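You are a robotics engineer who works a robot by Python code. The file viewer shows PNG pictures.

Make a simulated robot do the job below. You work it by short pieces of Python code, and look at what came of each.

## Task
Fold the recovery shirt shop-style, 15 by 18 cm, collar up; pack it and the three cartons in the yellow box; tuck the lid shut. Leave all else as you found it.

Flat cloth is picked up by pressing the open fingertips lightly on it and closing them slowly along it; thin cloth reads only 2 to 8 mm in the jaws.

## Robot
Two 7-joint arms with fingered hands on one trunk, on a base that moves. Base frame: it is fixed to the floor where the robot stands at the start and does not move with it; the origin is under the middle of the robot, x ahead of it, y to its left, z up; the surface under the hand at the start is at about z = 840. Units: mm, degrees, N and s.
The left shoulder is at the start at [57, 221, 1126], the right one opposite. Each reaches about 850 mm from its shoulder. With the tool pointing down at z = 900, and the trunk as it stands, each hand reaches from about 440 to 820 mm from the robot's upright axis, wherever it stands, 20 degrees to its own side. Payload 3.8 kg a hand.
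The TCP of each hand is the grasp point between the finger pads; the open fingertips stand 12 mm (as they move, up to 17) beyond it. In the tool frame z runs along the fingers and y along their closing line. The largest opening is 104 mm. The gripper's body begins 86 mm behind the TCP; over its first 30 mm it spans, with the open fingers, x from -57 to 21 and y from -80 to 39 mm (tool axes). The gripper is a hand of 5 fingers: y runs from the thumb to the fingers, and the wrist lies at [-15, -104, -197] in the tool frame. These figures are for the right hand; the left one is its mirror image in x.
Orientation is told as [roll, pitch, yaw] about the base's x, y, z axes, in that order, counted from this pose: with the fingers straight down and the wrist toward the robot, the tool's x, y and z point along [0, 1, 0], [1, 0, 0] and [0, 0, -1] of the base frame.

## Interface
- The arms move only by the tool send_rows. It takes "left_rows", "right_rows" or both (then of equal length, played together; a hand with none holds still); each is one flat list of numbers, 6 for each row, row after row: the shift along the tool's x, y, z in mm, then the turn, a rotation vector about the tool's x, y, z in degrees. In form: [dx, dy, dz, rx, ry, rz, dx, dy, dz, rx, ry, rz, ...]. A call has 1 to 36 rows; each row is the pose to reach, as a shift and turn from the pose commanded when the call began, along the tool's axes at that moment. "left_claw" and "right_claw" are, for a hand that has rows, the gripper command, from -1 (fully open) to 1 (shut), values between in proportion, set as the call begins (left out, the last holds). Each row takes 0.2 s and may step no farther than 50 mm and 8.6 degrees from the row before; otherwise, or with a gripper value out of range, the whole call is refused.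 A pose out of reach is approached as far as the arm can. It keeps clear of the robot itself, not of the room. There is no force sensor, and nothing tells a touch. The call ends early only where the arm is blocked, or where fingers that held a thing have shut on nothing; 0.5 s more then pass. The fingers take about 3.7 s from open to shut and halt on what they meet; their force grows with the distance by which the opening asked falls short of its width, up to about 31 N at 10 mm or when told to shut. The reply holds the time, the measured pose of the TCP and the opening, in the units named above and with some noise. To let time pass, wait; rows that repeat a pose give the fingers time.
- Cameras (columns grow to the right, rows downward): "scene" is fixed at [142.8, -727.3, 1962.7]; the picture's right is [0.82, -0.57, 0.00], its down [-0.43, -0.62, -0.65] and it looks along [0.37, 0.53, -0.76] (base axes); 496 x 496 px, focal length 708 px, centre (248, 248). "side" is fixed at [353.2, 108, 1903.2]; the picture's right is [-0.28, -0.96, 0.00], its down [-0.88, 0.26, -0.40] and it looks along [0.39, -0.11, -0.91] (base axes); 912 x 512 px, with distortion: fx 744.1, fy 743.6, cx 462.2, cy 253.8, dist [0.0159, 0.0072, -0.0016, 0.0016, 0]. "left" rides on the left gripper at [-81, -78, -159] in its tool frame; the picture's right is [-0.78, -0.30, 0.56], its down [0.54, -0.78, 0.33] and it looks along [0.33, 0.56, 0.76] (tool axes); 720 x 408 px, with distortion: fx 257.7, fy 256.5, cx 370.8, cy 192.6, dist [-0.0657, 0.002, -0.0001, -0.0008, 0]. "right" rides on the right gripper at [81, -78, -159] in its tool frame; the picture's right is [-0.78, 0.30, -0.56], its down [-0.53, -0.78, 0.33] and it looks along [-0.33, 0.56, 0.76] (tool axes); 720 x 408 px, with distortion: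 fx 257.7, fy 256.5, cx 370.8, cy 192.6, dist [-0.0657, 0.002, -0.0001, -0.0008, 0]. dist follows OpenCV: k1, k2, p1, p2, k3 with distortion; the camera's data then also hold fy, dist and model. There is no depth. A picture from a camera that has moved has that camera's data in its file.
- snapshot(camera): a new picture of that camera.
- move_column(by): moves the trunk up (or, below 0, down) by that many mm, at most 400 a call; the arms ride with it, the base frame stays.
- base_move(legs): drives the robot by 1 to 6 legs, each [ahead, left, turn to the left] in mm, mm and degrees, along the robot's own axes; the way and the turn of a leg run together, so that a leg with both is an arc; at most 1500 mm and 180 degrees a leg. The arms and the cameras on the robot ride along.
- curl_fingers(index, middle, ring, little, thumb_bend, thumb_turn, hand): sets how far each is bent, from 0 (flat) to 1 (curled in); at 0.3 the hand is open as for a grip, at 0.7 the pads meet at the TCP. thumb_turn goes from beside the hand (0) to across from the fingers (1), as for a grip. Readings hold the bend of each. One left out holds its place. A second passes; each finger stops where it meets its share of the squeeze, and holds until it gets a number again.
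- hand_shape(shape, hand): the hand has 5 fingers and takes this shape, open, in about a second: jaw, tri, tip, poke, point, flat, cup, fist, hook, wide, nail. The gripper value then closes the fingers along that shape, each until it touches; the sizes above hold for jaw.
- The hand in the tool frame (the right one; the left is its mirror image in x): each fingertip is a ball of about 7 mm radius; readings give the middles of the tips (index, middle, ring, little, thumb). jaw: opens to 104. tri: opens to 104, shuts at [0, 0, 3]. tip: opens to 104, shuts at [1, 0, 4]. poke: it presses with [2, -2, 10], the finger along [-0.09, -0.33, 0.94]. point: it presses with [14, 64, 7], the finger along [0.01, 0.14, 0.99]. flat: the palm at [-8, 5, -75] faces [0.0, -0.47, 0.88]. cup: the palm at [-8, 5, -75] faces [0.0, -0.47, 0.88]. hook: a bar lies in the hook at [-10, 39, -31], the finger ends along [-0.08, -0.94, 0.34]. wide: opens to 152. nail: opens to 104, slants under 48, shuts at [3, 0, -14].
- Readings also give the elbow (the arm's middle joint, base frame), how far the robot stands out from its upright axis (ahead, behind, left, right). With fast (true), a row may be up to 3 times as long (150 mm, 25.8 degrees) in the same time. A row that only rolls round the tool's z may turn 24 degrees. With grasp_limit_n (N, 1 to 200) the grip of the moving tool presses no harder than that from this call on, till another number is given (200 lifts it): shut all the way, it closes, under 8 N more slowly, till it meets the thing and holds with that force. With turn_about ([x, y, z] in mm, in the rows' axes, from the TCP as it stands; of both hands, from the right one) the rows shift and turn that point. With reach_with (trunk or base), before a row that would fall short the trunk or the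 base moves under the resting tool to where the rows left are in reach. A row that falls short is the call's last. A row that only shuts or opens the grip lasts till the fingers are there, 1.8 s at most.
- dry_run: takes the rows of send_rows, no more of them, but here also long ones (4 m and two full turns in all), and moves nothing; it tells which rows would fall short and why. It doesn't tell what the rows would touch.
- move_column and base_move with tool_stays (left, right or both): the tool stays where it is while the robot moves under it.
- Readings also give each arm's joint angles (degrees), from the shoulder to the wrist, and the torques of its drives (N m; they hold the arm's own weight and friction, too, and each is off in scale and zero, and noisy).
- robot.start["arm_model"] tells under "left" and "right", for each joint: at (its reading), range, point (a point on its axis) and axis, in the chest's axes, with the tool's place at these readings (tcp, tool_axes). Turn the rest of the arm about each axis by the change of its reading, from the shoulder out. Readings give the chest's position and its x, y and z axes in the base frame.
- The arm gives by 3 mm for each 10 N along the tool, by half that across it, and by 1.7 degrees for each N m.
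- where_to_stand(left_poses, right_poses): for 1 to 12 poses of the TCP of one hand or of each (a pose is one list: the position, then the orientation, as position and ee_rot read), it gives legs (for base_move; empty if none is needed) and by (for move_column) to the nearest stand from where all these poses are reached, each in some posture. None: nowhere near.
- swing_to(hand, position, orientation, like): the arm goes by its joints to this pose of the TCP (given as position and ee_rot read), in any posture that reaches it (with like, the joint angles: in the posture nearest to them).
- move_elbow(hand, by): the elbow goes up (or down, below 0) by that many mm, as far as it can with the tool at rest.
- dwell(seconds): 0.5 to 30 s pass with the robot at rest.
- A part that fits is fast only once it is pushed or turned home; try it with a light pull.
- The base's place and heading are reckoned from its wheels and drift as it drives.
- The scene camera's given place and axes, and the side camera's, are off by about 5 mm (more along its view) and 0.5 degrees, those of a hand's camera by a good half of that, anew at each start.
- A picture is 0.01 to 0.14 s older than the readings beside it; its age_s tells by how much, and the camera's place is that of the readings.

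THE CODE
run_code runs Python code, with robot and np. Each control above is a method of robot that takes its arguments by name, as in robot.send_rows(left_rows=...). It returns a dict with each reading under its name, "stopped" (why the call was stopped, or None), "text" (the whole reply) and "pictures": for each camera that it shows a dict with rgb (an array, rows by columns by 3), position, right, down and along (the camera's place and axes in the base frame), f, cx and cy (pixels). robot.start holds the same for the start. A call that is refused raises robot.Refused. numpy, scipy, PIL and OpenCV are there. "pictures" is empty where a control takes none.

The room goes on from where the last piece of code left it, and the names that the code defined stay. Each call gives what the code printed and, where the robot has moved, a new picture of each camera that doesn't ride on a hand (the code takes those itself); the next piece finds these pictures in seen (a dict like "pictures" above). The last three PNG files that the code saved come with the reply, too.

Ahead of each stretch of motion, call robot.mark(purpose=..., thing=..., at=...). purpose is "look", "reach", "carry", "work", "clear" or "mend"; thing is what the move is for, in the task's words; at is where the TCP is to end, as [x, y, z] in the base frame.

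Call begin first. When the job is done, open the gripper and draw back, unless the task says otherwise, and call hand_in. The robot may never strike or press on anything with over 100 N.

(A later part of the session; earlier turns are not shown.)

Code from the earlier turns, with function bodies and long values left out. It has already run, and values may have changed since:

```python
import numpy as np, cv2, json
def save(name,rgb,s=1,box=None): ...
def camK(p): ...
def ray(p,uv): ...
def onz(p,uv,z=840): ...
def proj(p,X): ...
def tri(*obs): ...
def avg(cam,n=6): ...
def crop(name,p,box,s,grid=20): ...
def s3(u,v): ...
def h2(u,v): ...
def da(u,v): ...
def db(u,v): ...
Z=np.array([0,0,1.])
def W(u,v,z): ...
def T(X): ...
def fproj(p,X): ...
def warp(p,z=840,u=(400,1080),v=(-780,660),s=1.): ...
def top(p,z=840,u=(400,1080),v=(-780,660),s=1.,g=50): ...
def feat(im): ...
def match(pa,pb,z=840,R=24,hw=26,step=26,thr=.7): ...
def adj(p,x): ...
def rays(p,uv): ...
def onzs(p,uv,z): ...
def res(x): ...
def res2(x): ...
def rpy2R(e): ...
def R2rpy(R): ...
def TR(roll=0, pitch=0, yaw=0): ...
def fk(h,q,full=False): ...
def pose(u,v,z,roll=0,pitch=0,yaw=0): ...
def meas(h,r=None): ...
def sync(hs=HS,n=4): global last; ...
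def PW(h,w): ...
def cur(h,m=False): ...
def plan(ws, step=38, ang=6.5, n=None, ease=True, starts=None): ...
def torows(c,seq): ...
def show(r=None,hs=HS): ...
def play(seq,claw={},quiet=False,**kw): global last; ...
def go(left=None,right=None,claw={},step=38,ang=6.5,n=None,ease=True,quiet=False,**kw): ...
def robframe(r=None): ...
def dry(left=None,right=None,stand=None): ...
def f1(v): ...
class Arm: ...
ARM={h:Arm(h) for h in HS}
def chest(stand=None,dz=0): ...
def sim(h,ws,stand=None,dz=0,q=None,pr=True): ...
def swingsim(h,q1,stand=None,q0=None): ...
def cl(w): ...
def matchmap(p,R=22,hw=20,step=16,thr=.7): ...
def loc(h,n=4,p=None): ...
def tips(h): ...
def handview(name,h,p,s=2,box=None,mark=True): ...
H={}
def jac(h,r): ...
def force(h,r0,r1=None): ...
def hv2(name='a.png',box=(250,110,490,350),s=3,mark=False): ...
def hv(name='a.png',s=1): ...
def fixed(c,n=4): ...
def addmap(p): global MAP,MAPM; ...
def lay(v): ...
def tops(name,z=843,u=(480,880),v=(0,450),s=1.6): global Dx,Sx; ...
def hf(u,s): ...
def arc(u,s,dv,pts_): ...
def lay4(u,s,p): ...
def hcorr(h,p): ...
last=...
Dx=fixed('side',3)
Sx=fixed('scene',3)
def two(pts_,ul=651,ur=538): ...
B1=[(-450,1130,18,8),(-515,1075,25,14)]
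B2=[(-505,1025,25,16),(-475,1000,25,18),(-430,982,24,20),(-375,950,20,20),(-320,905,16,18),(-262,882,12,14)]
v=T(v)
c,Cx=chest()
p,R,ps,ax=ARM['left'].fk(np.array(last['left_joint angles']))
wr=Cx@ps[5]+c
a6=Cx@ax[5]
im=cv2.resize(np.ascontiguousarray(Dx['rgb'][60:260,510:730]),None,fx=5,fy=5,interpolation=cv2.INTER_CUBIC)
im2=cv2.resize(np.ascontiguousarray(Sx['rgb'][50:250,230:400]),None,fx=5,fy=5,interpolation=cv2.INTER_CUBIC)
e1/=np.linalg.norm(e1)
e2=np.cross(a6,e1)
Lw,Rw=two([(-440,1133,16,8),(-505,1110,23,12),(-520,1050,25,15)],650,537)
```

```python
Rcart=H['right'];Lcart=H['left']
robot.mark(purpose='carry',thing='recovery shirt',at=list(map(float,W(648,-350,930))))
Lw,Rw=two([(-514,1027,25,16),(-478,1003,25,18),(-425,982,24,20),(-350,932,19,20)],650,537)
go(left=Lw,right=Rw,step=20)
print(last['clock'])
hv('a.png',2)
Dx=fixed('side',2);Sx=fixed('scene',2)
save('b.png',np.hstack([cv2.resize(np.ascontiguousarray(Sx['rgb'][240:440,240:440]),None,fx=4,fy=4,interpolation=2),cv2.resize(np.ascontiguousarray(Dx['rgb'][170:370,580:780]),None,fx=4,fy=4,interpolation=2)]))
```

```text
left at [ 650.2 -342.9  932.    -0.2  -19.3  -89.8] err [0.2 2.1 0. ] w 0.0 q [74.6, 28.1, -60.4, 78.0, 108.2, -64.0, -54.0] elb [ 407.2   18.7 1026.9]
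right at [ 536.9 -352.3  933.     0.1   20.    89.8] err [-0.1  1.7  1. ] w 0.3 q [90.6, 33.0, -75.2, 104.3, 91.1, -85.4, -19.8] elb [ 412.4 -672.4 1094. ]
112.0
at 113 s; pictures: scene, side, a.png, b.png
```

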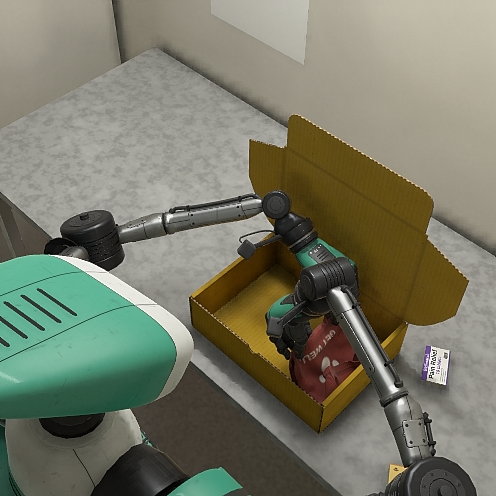

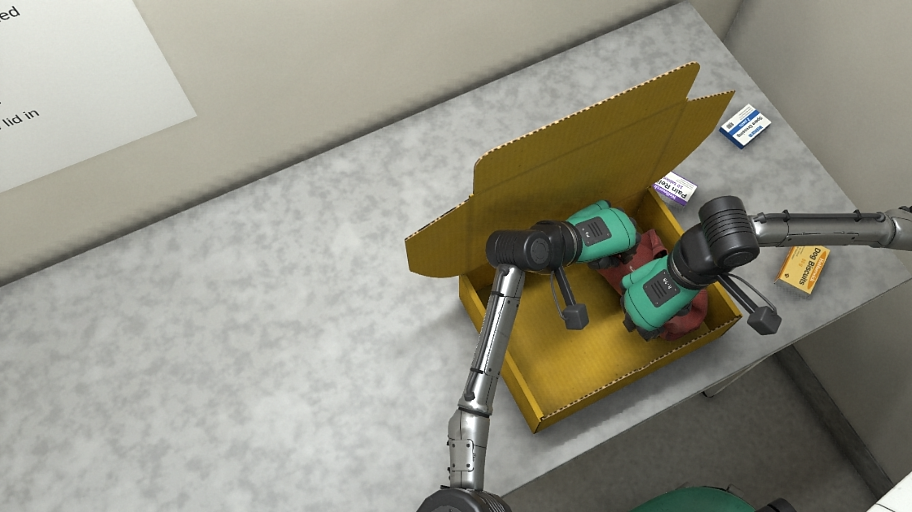

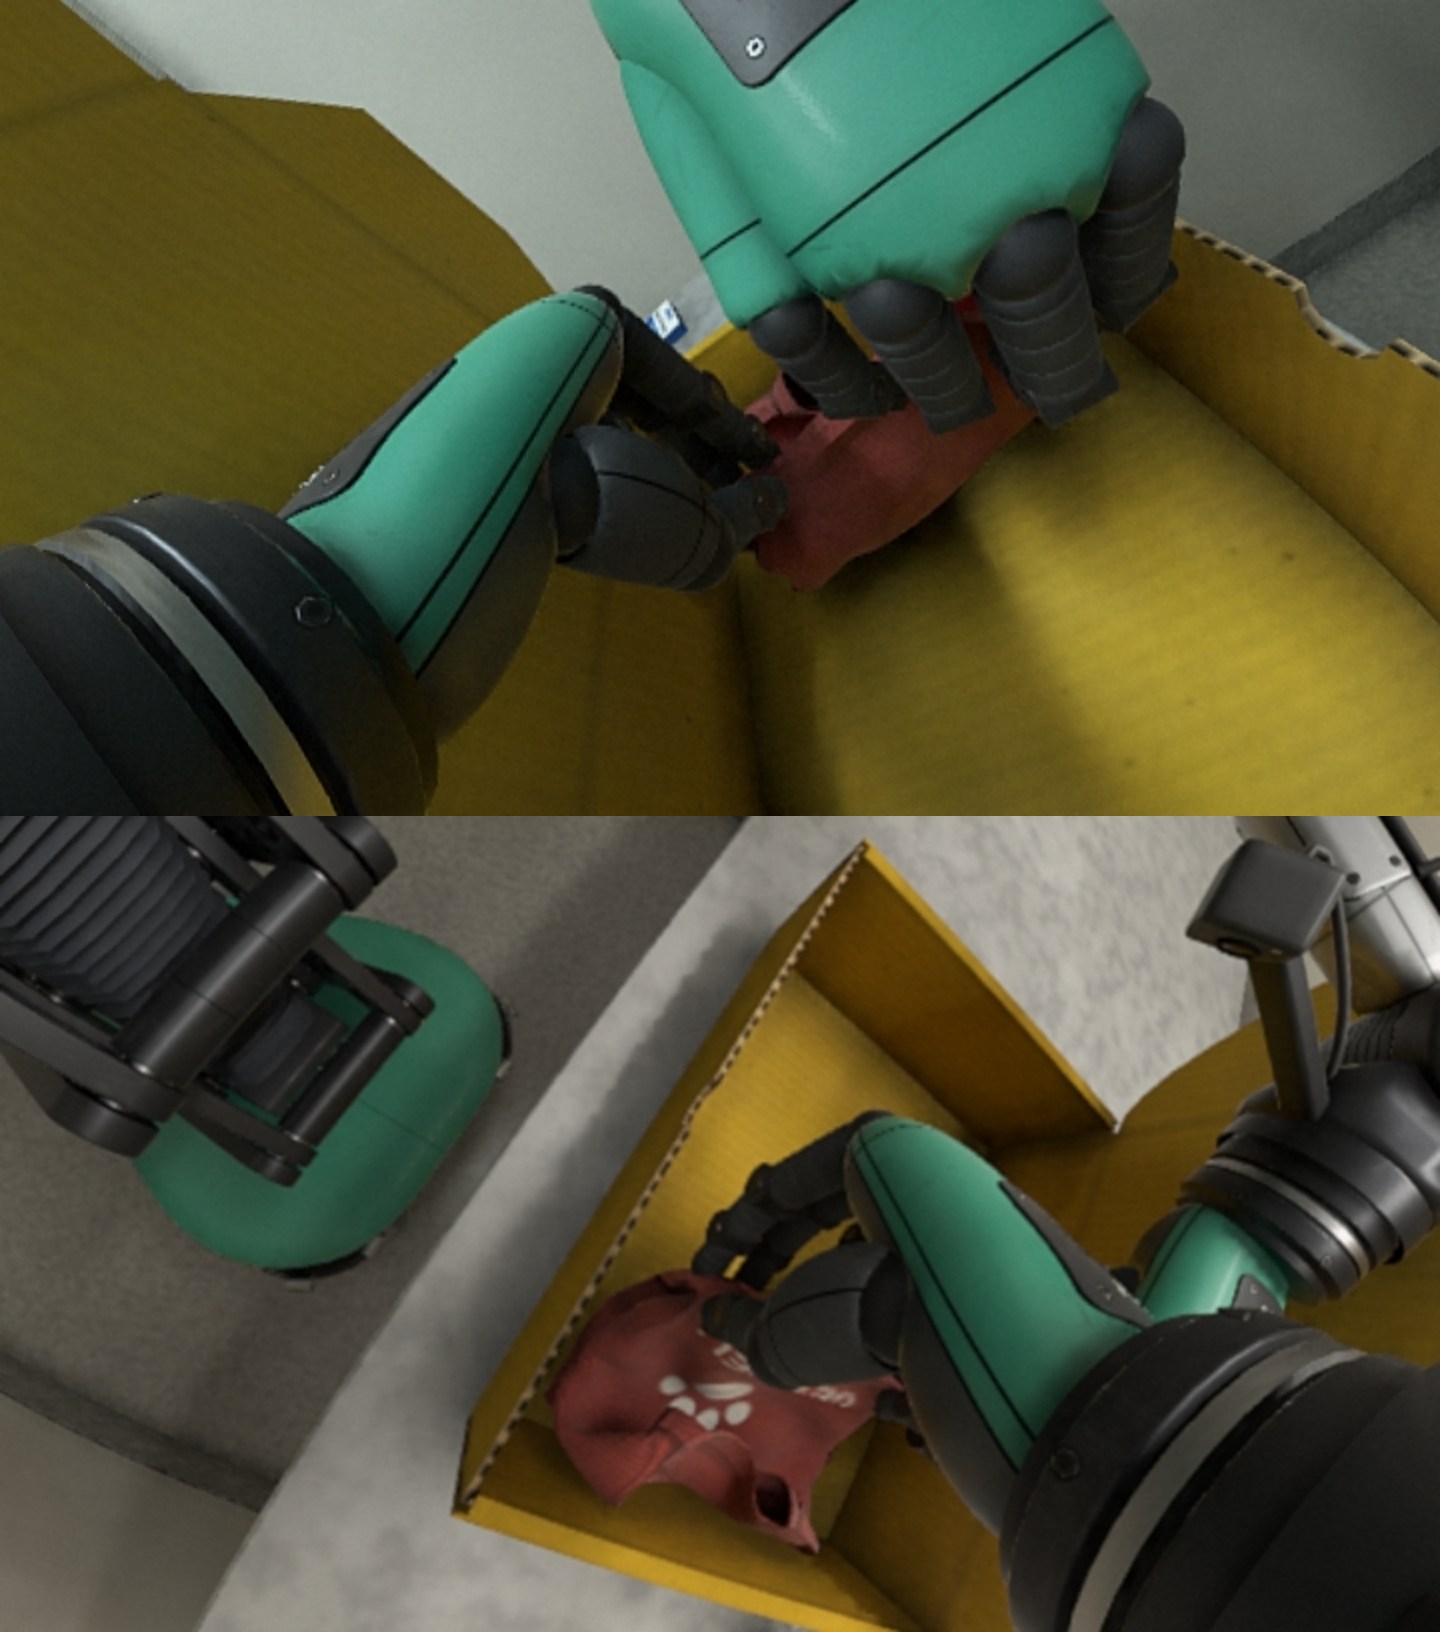

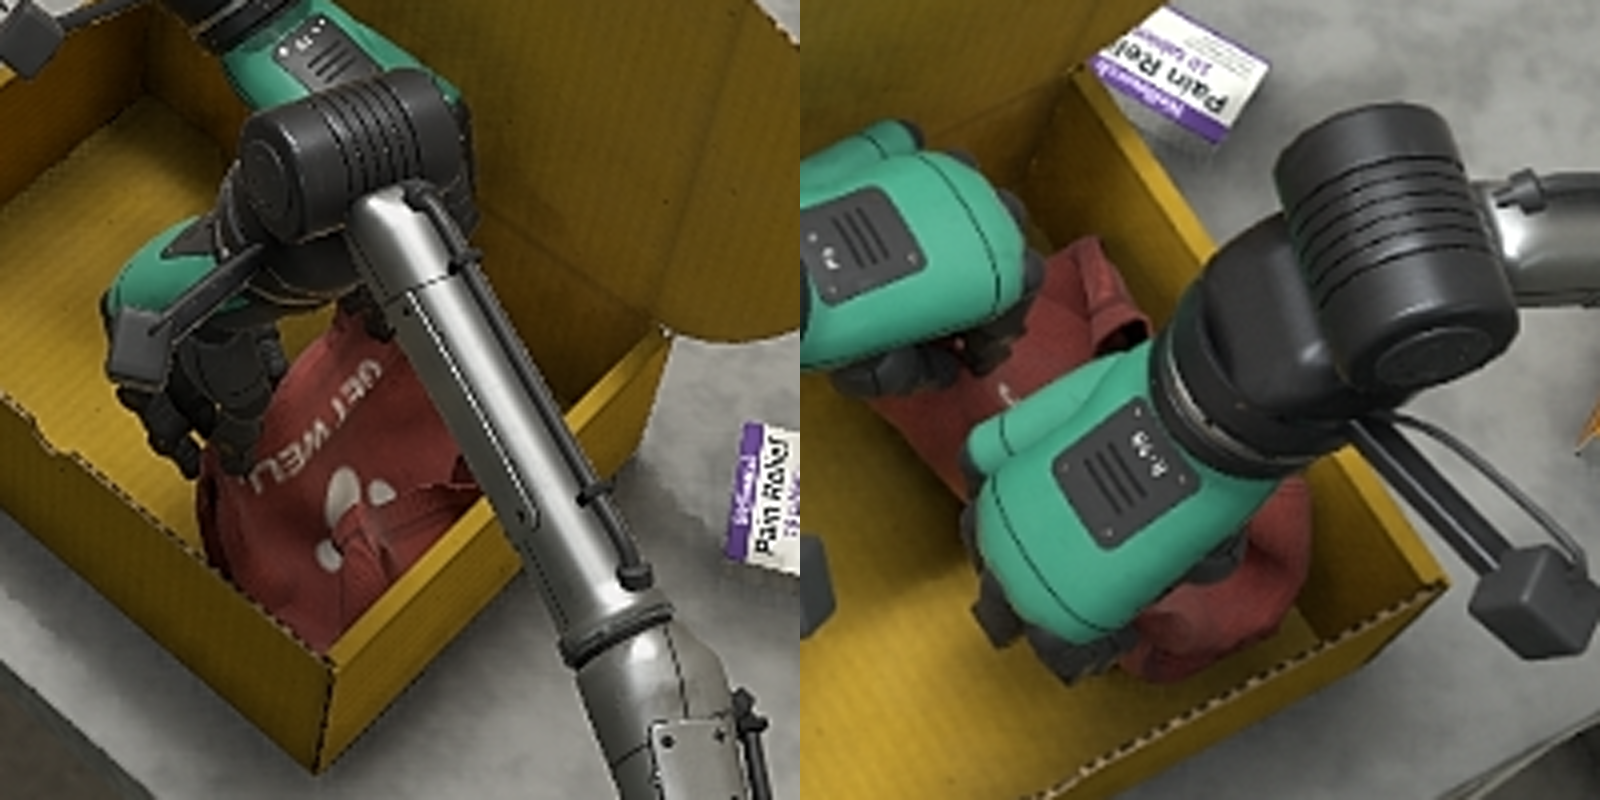

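```python
robot.mark(purpose='carry',thing='recovery shirt',at=list(map(float,W(648,-265,885))))
Lw,Rw=two([(-305,910,16,18),(-265,887,12,16)],650,537)
go(left=Lw,right=Rw,step=18)
print(last['clock'])
hv('a.png',2)
def boxview(name='b.png'):
    global Dx,Sx
    Dx=fixed('side',3);Sx=fixed('scene',3)
    save(name,np.hstack([cv2.resize(np.ascontiguousarray(Sx['rgb'][215:440,185:410]),None,fx=3.6,fy=3.6,interpolation=2),cv2.resize(np.ascontiguousarray(Dx['rgb'][190:415,520:745]),None,fx=3.6,fy=3.6,interpolation=2)]))
boxview()
```

```text
left at [ 650.6 -258.7  887.5    0.   -12.2  -89.8] err [0.6 1.3 0.5] w 0.0 q [72.1, 36.3, -61.2, 79.0, 107.5, -68.5, -59.6] elb [ 385.4   56.3 1026.1]
right at [ 536.8 -267.3  887.6   -0.1   16.3   89.9] err [-0.2  1.7  0.6] w 0.3 q [86.1, 20.7, -78.4, 96.5, 84.1, -78.1, -16.6] elb [ 431.1 -614.  1068.9]
114.6
at 115 s; pictures: scene, side, a.png, b.png
```

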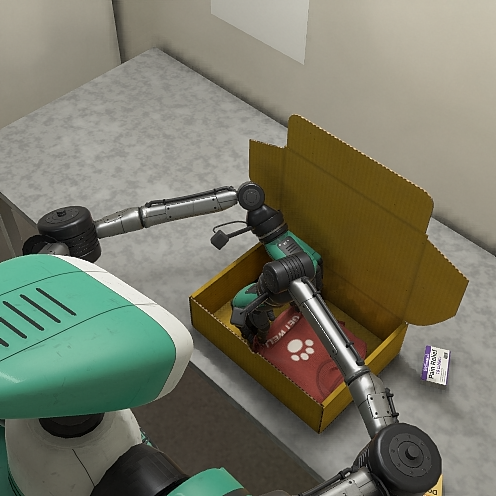

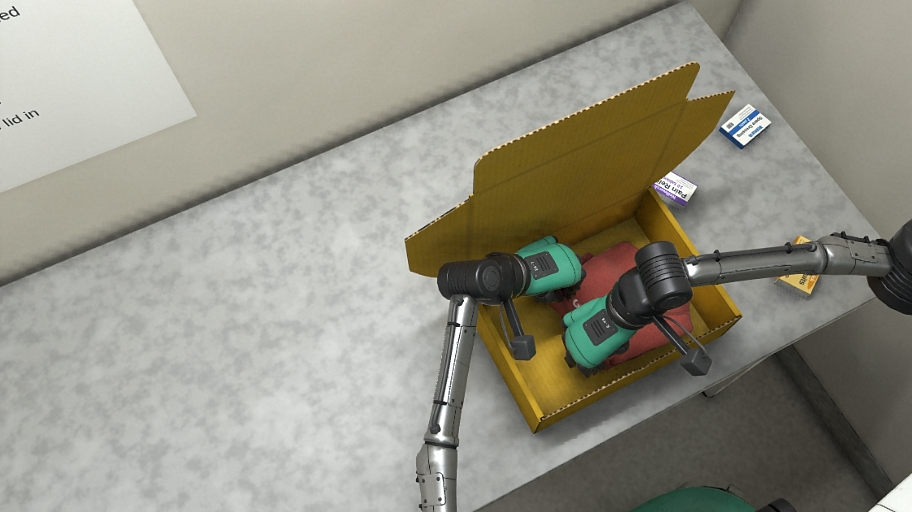

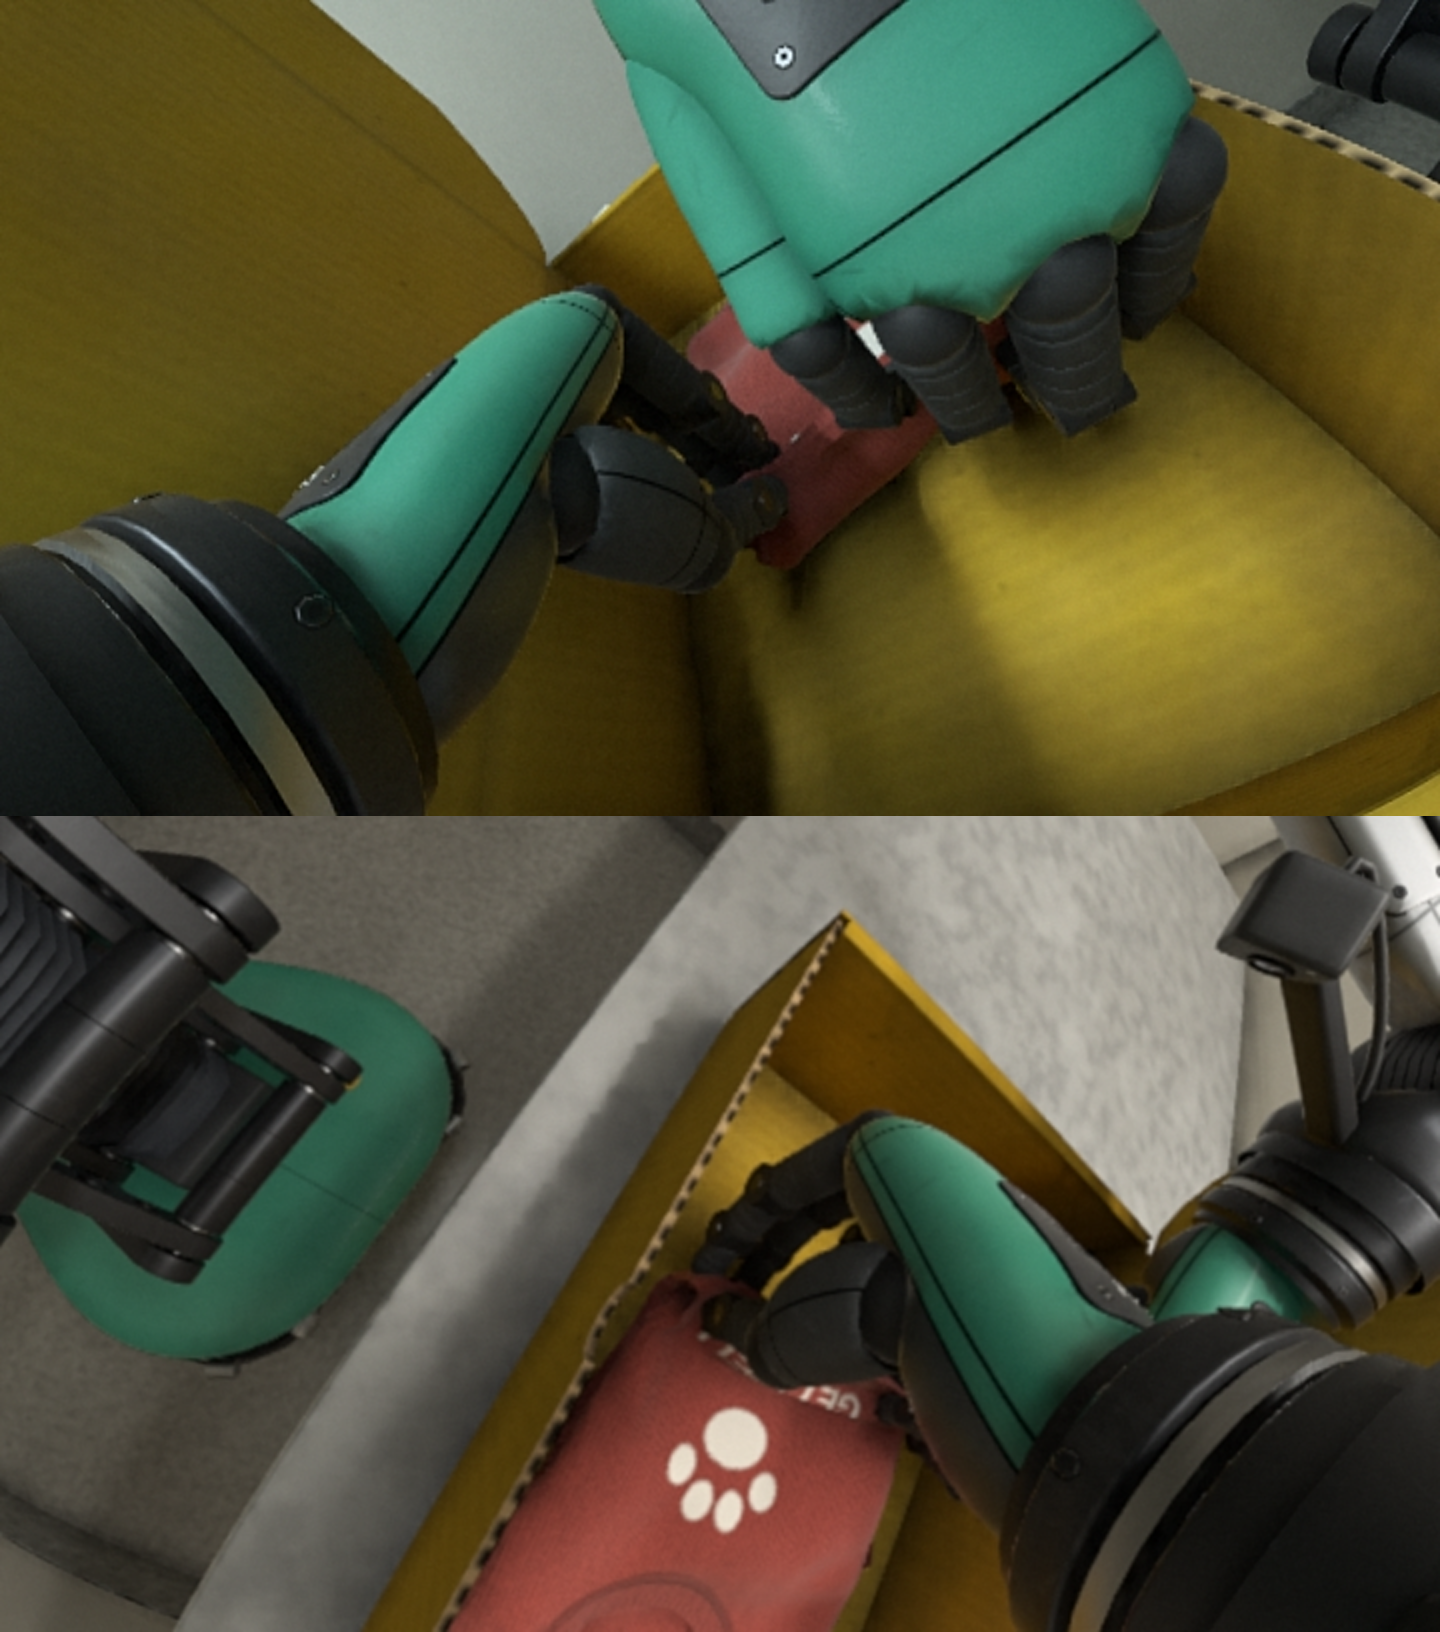

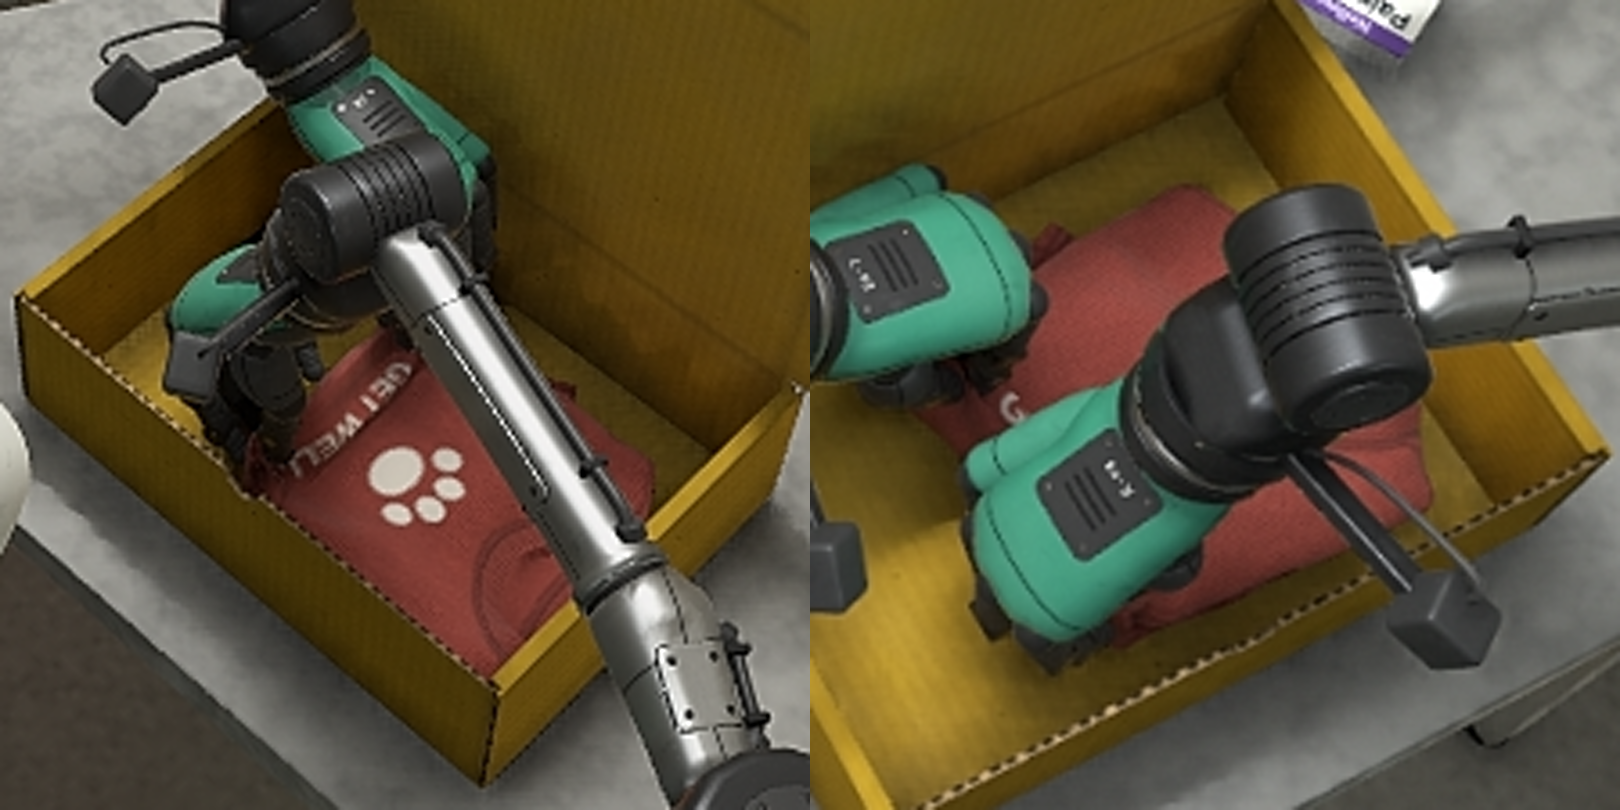

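```python
Rq=hcorr('right',H['right'])
save('a.png',np.hstack([top(Dx,855,(470,740),(-470,-130),2.4,25),top(Sx,862,(470,740),(-470,-130),2.4,25)]))
save('b.png',top(Rq,862,(470,740),(-470,-130),2.4,25))
```

```text
at 115 s; pictures: a.png, b.png
```

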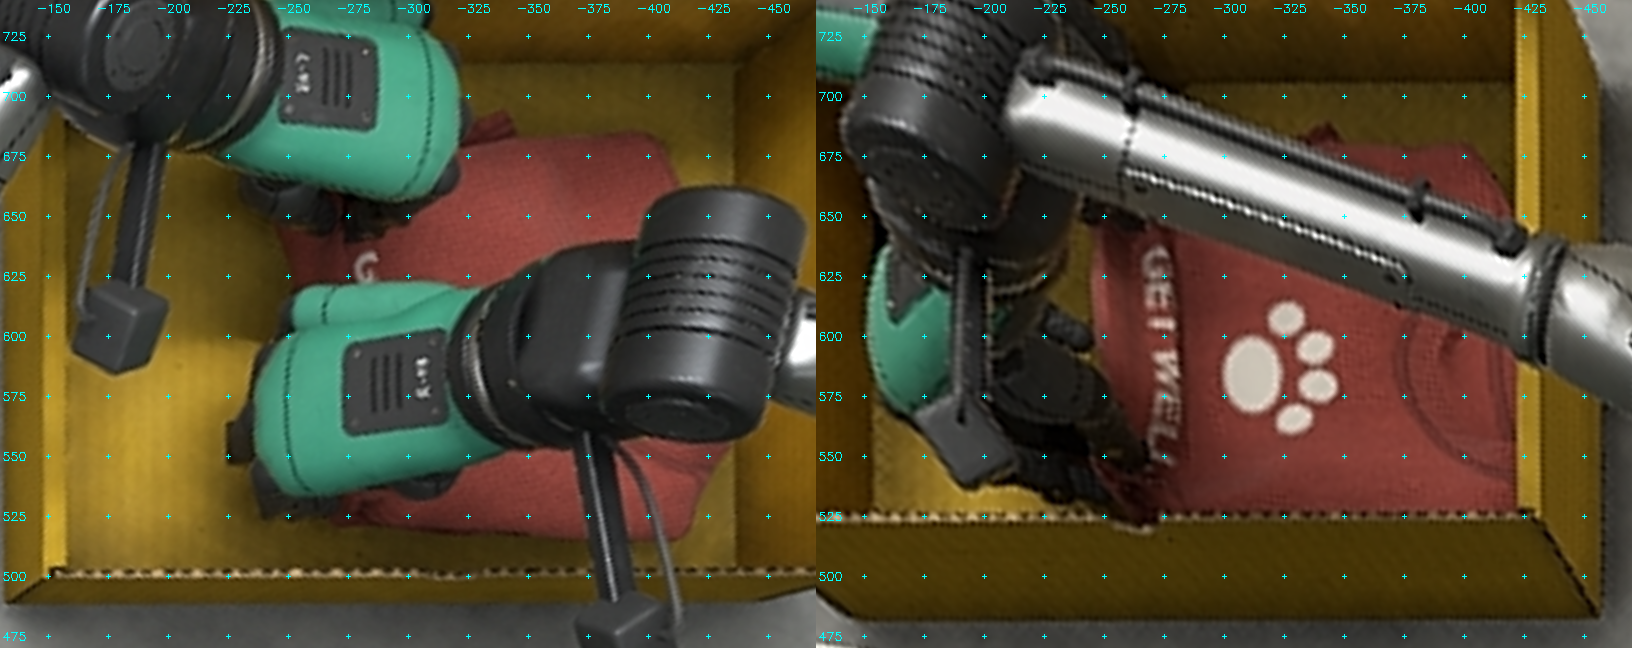

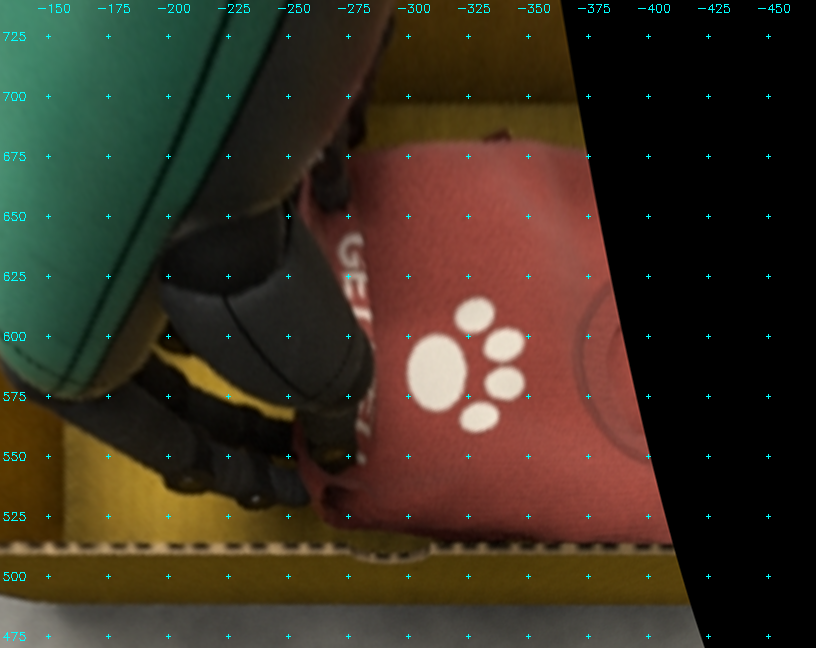

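```python
robot.mark(purpose='carry',thing='recovery shirt',at=list(map(float,W(648,-240,873))))
Lw,Rw=two([(-250,882,11,17),(-238,873,10,18)],650,539)
go(left=Lw,right=Rw,step=12)
def boxtop(name='a.png',z=855):
    global Dx,Sx
    Dx=fixed('side',4);Sx=fixed('scene',4)
    save(name,np.hstack([top(Dx,z,(470,740),(-470,-130),2.4,25),top(Sx,z,(470,740),(-470,-130),2.4,25)]))
boxtop();hv('b.png',2)
```

```text
left at [ 650.4 -232.   873.4   -0.1  -10.3  -89.8] err [0.4 1.  0.4] w 0.0 q [72.4, 39.0, -62.8, 78.7, 108.5, -69.1, -62.0] elb [ 379.4   67.6 1028. ]
right at [ 538.9 -240.4  873.8    0.2   18.    89.9] err [-0.1  1.6  0.8] w 0.3 q [86.2, 14.6, -80.1, 90.8, 82.5, -78.3, -15.9] elb [ 437.8 -583.6 1064.7]
at 116 s; pictures: scene, side, a.png, b.png
```

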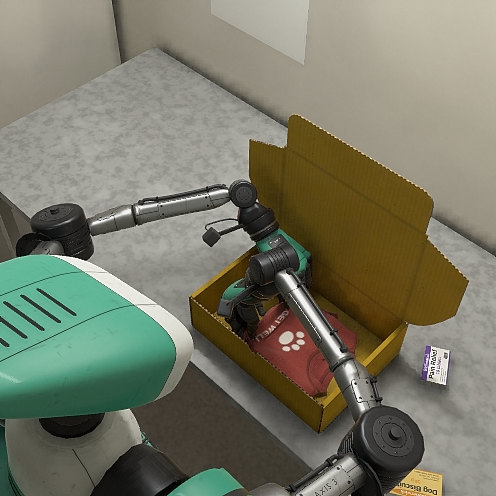

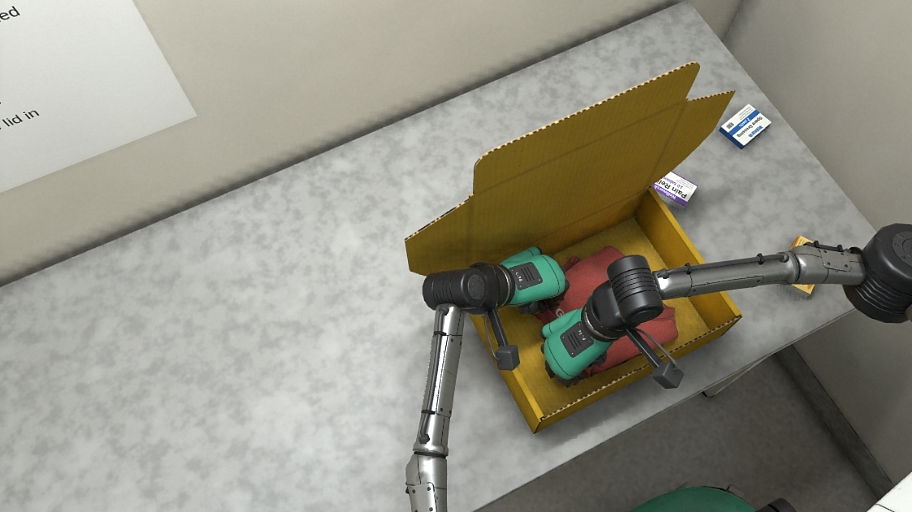

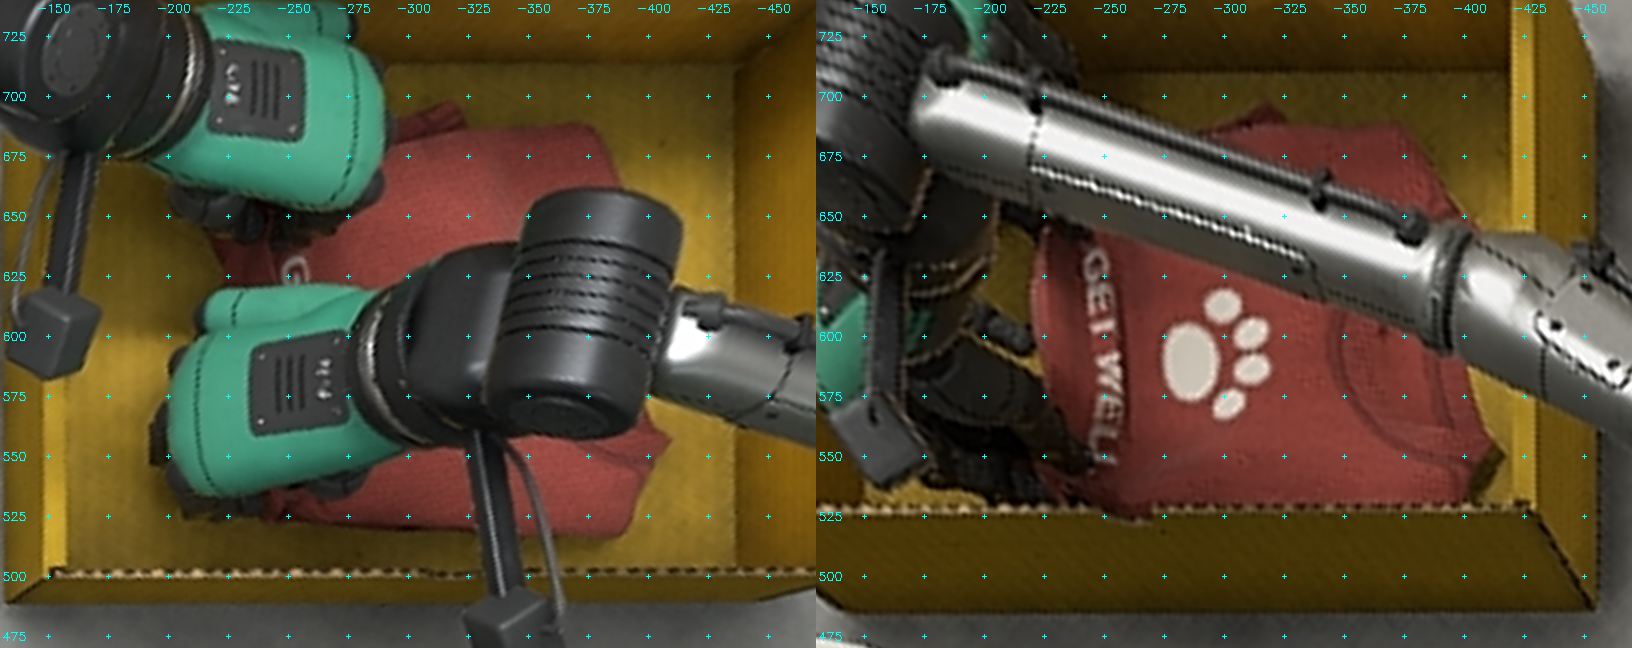

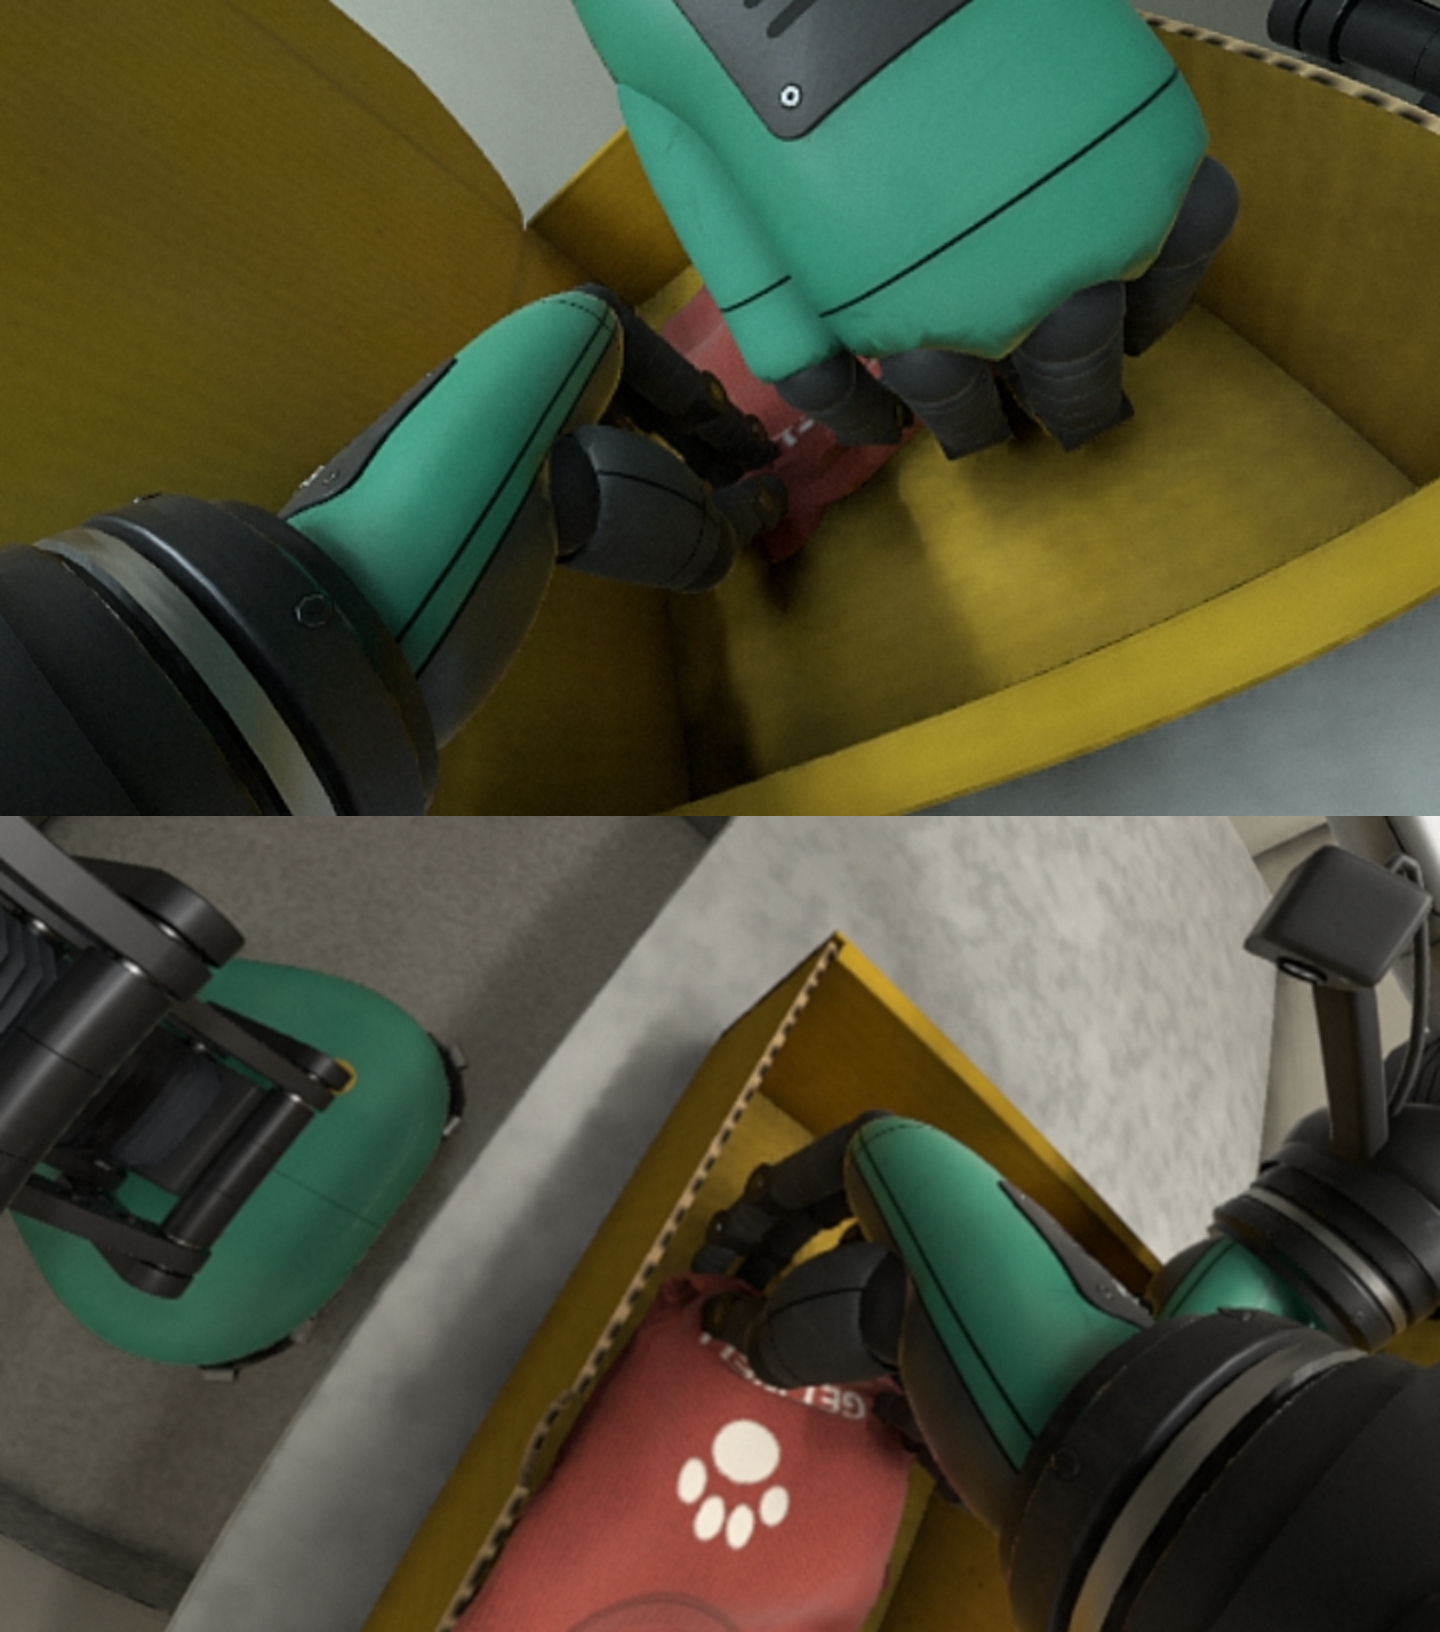

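```python
robot.mark(purpose='clear',thing='recovery shirt',at=list(map(float,W(648,-228,878))))
Lw,Rw=two([(-229,877,10,18)],650,539)
go(left=Lw,right=Rw,claw={'left':cl(30),'right':cl(30)},n=6,ease=False)
Lr=[(648,-222,935,0,-10,-90),(640,-190,1000,0,-8,-88),(630,-130,1030,0,-5,-85)]
Rr=[(541,-234,935,0,16,90),(545,-290,1000,0,8,80),(560,-470,1030,0,0,55)]
print(dry(Lr,Rr)[:60])
go(left=Lr,right=Rr,step=34)
boxtop();hv('b.png',2);boxview('c.png')
```

```text
left at [ 651.  -222.3  876.9   -0.1  -10.2  -89.8] err [ 1.   1.7 -0.1] w 29.8 q [72.4, 40.0, -62.2, 78.8, 108.9, -70.1, -62.5] elb [ 377.2   72.2 1030. ]
right at [ 538.9 -231.7  878.1    0.1   18.    89.9] err [-0.1  1.3  1.1] w 30.1 q [86.6, 13.0, -79.9, 89.6, 82.5, -78.6, -15.5] elb [ 439.2 -575.8 1066.8]
every row is in reach
left fingertips at the last pose, as n
left at [ 630.5 -128.1 1030.4   -0.    -5.3  -85. ] err [0.5 1.9 0.4] w 29.8 q [85.1, 51.9, -55.6, 85.4, 112.7, -85.9, -50.5] elb [ 353.3  119.1 1094. ]
right at [ 559.9 -468.5 1031.3    0.    -0.1   55.1] err [-0.1  1.5  1.3] w 30.1 q [85.2, 62.9, -55.7, 117.5, 95.5, -75.0, -1.7] elb [ 307.1 -786.4 1105. ]
at 120 s; pictures: scene, side, a.png, b.png, c.png
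```

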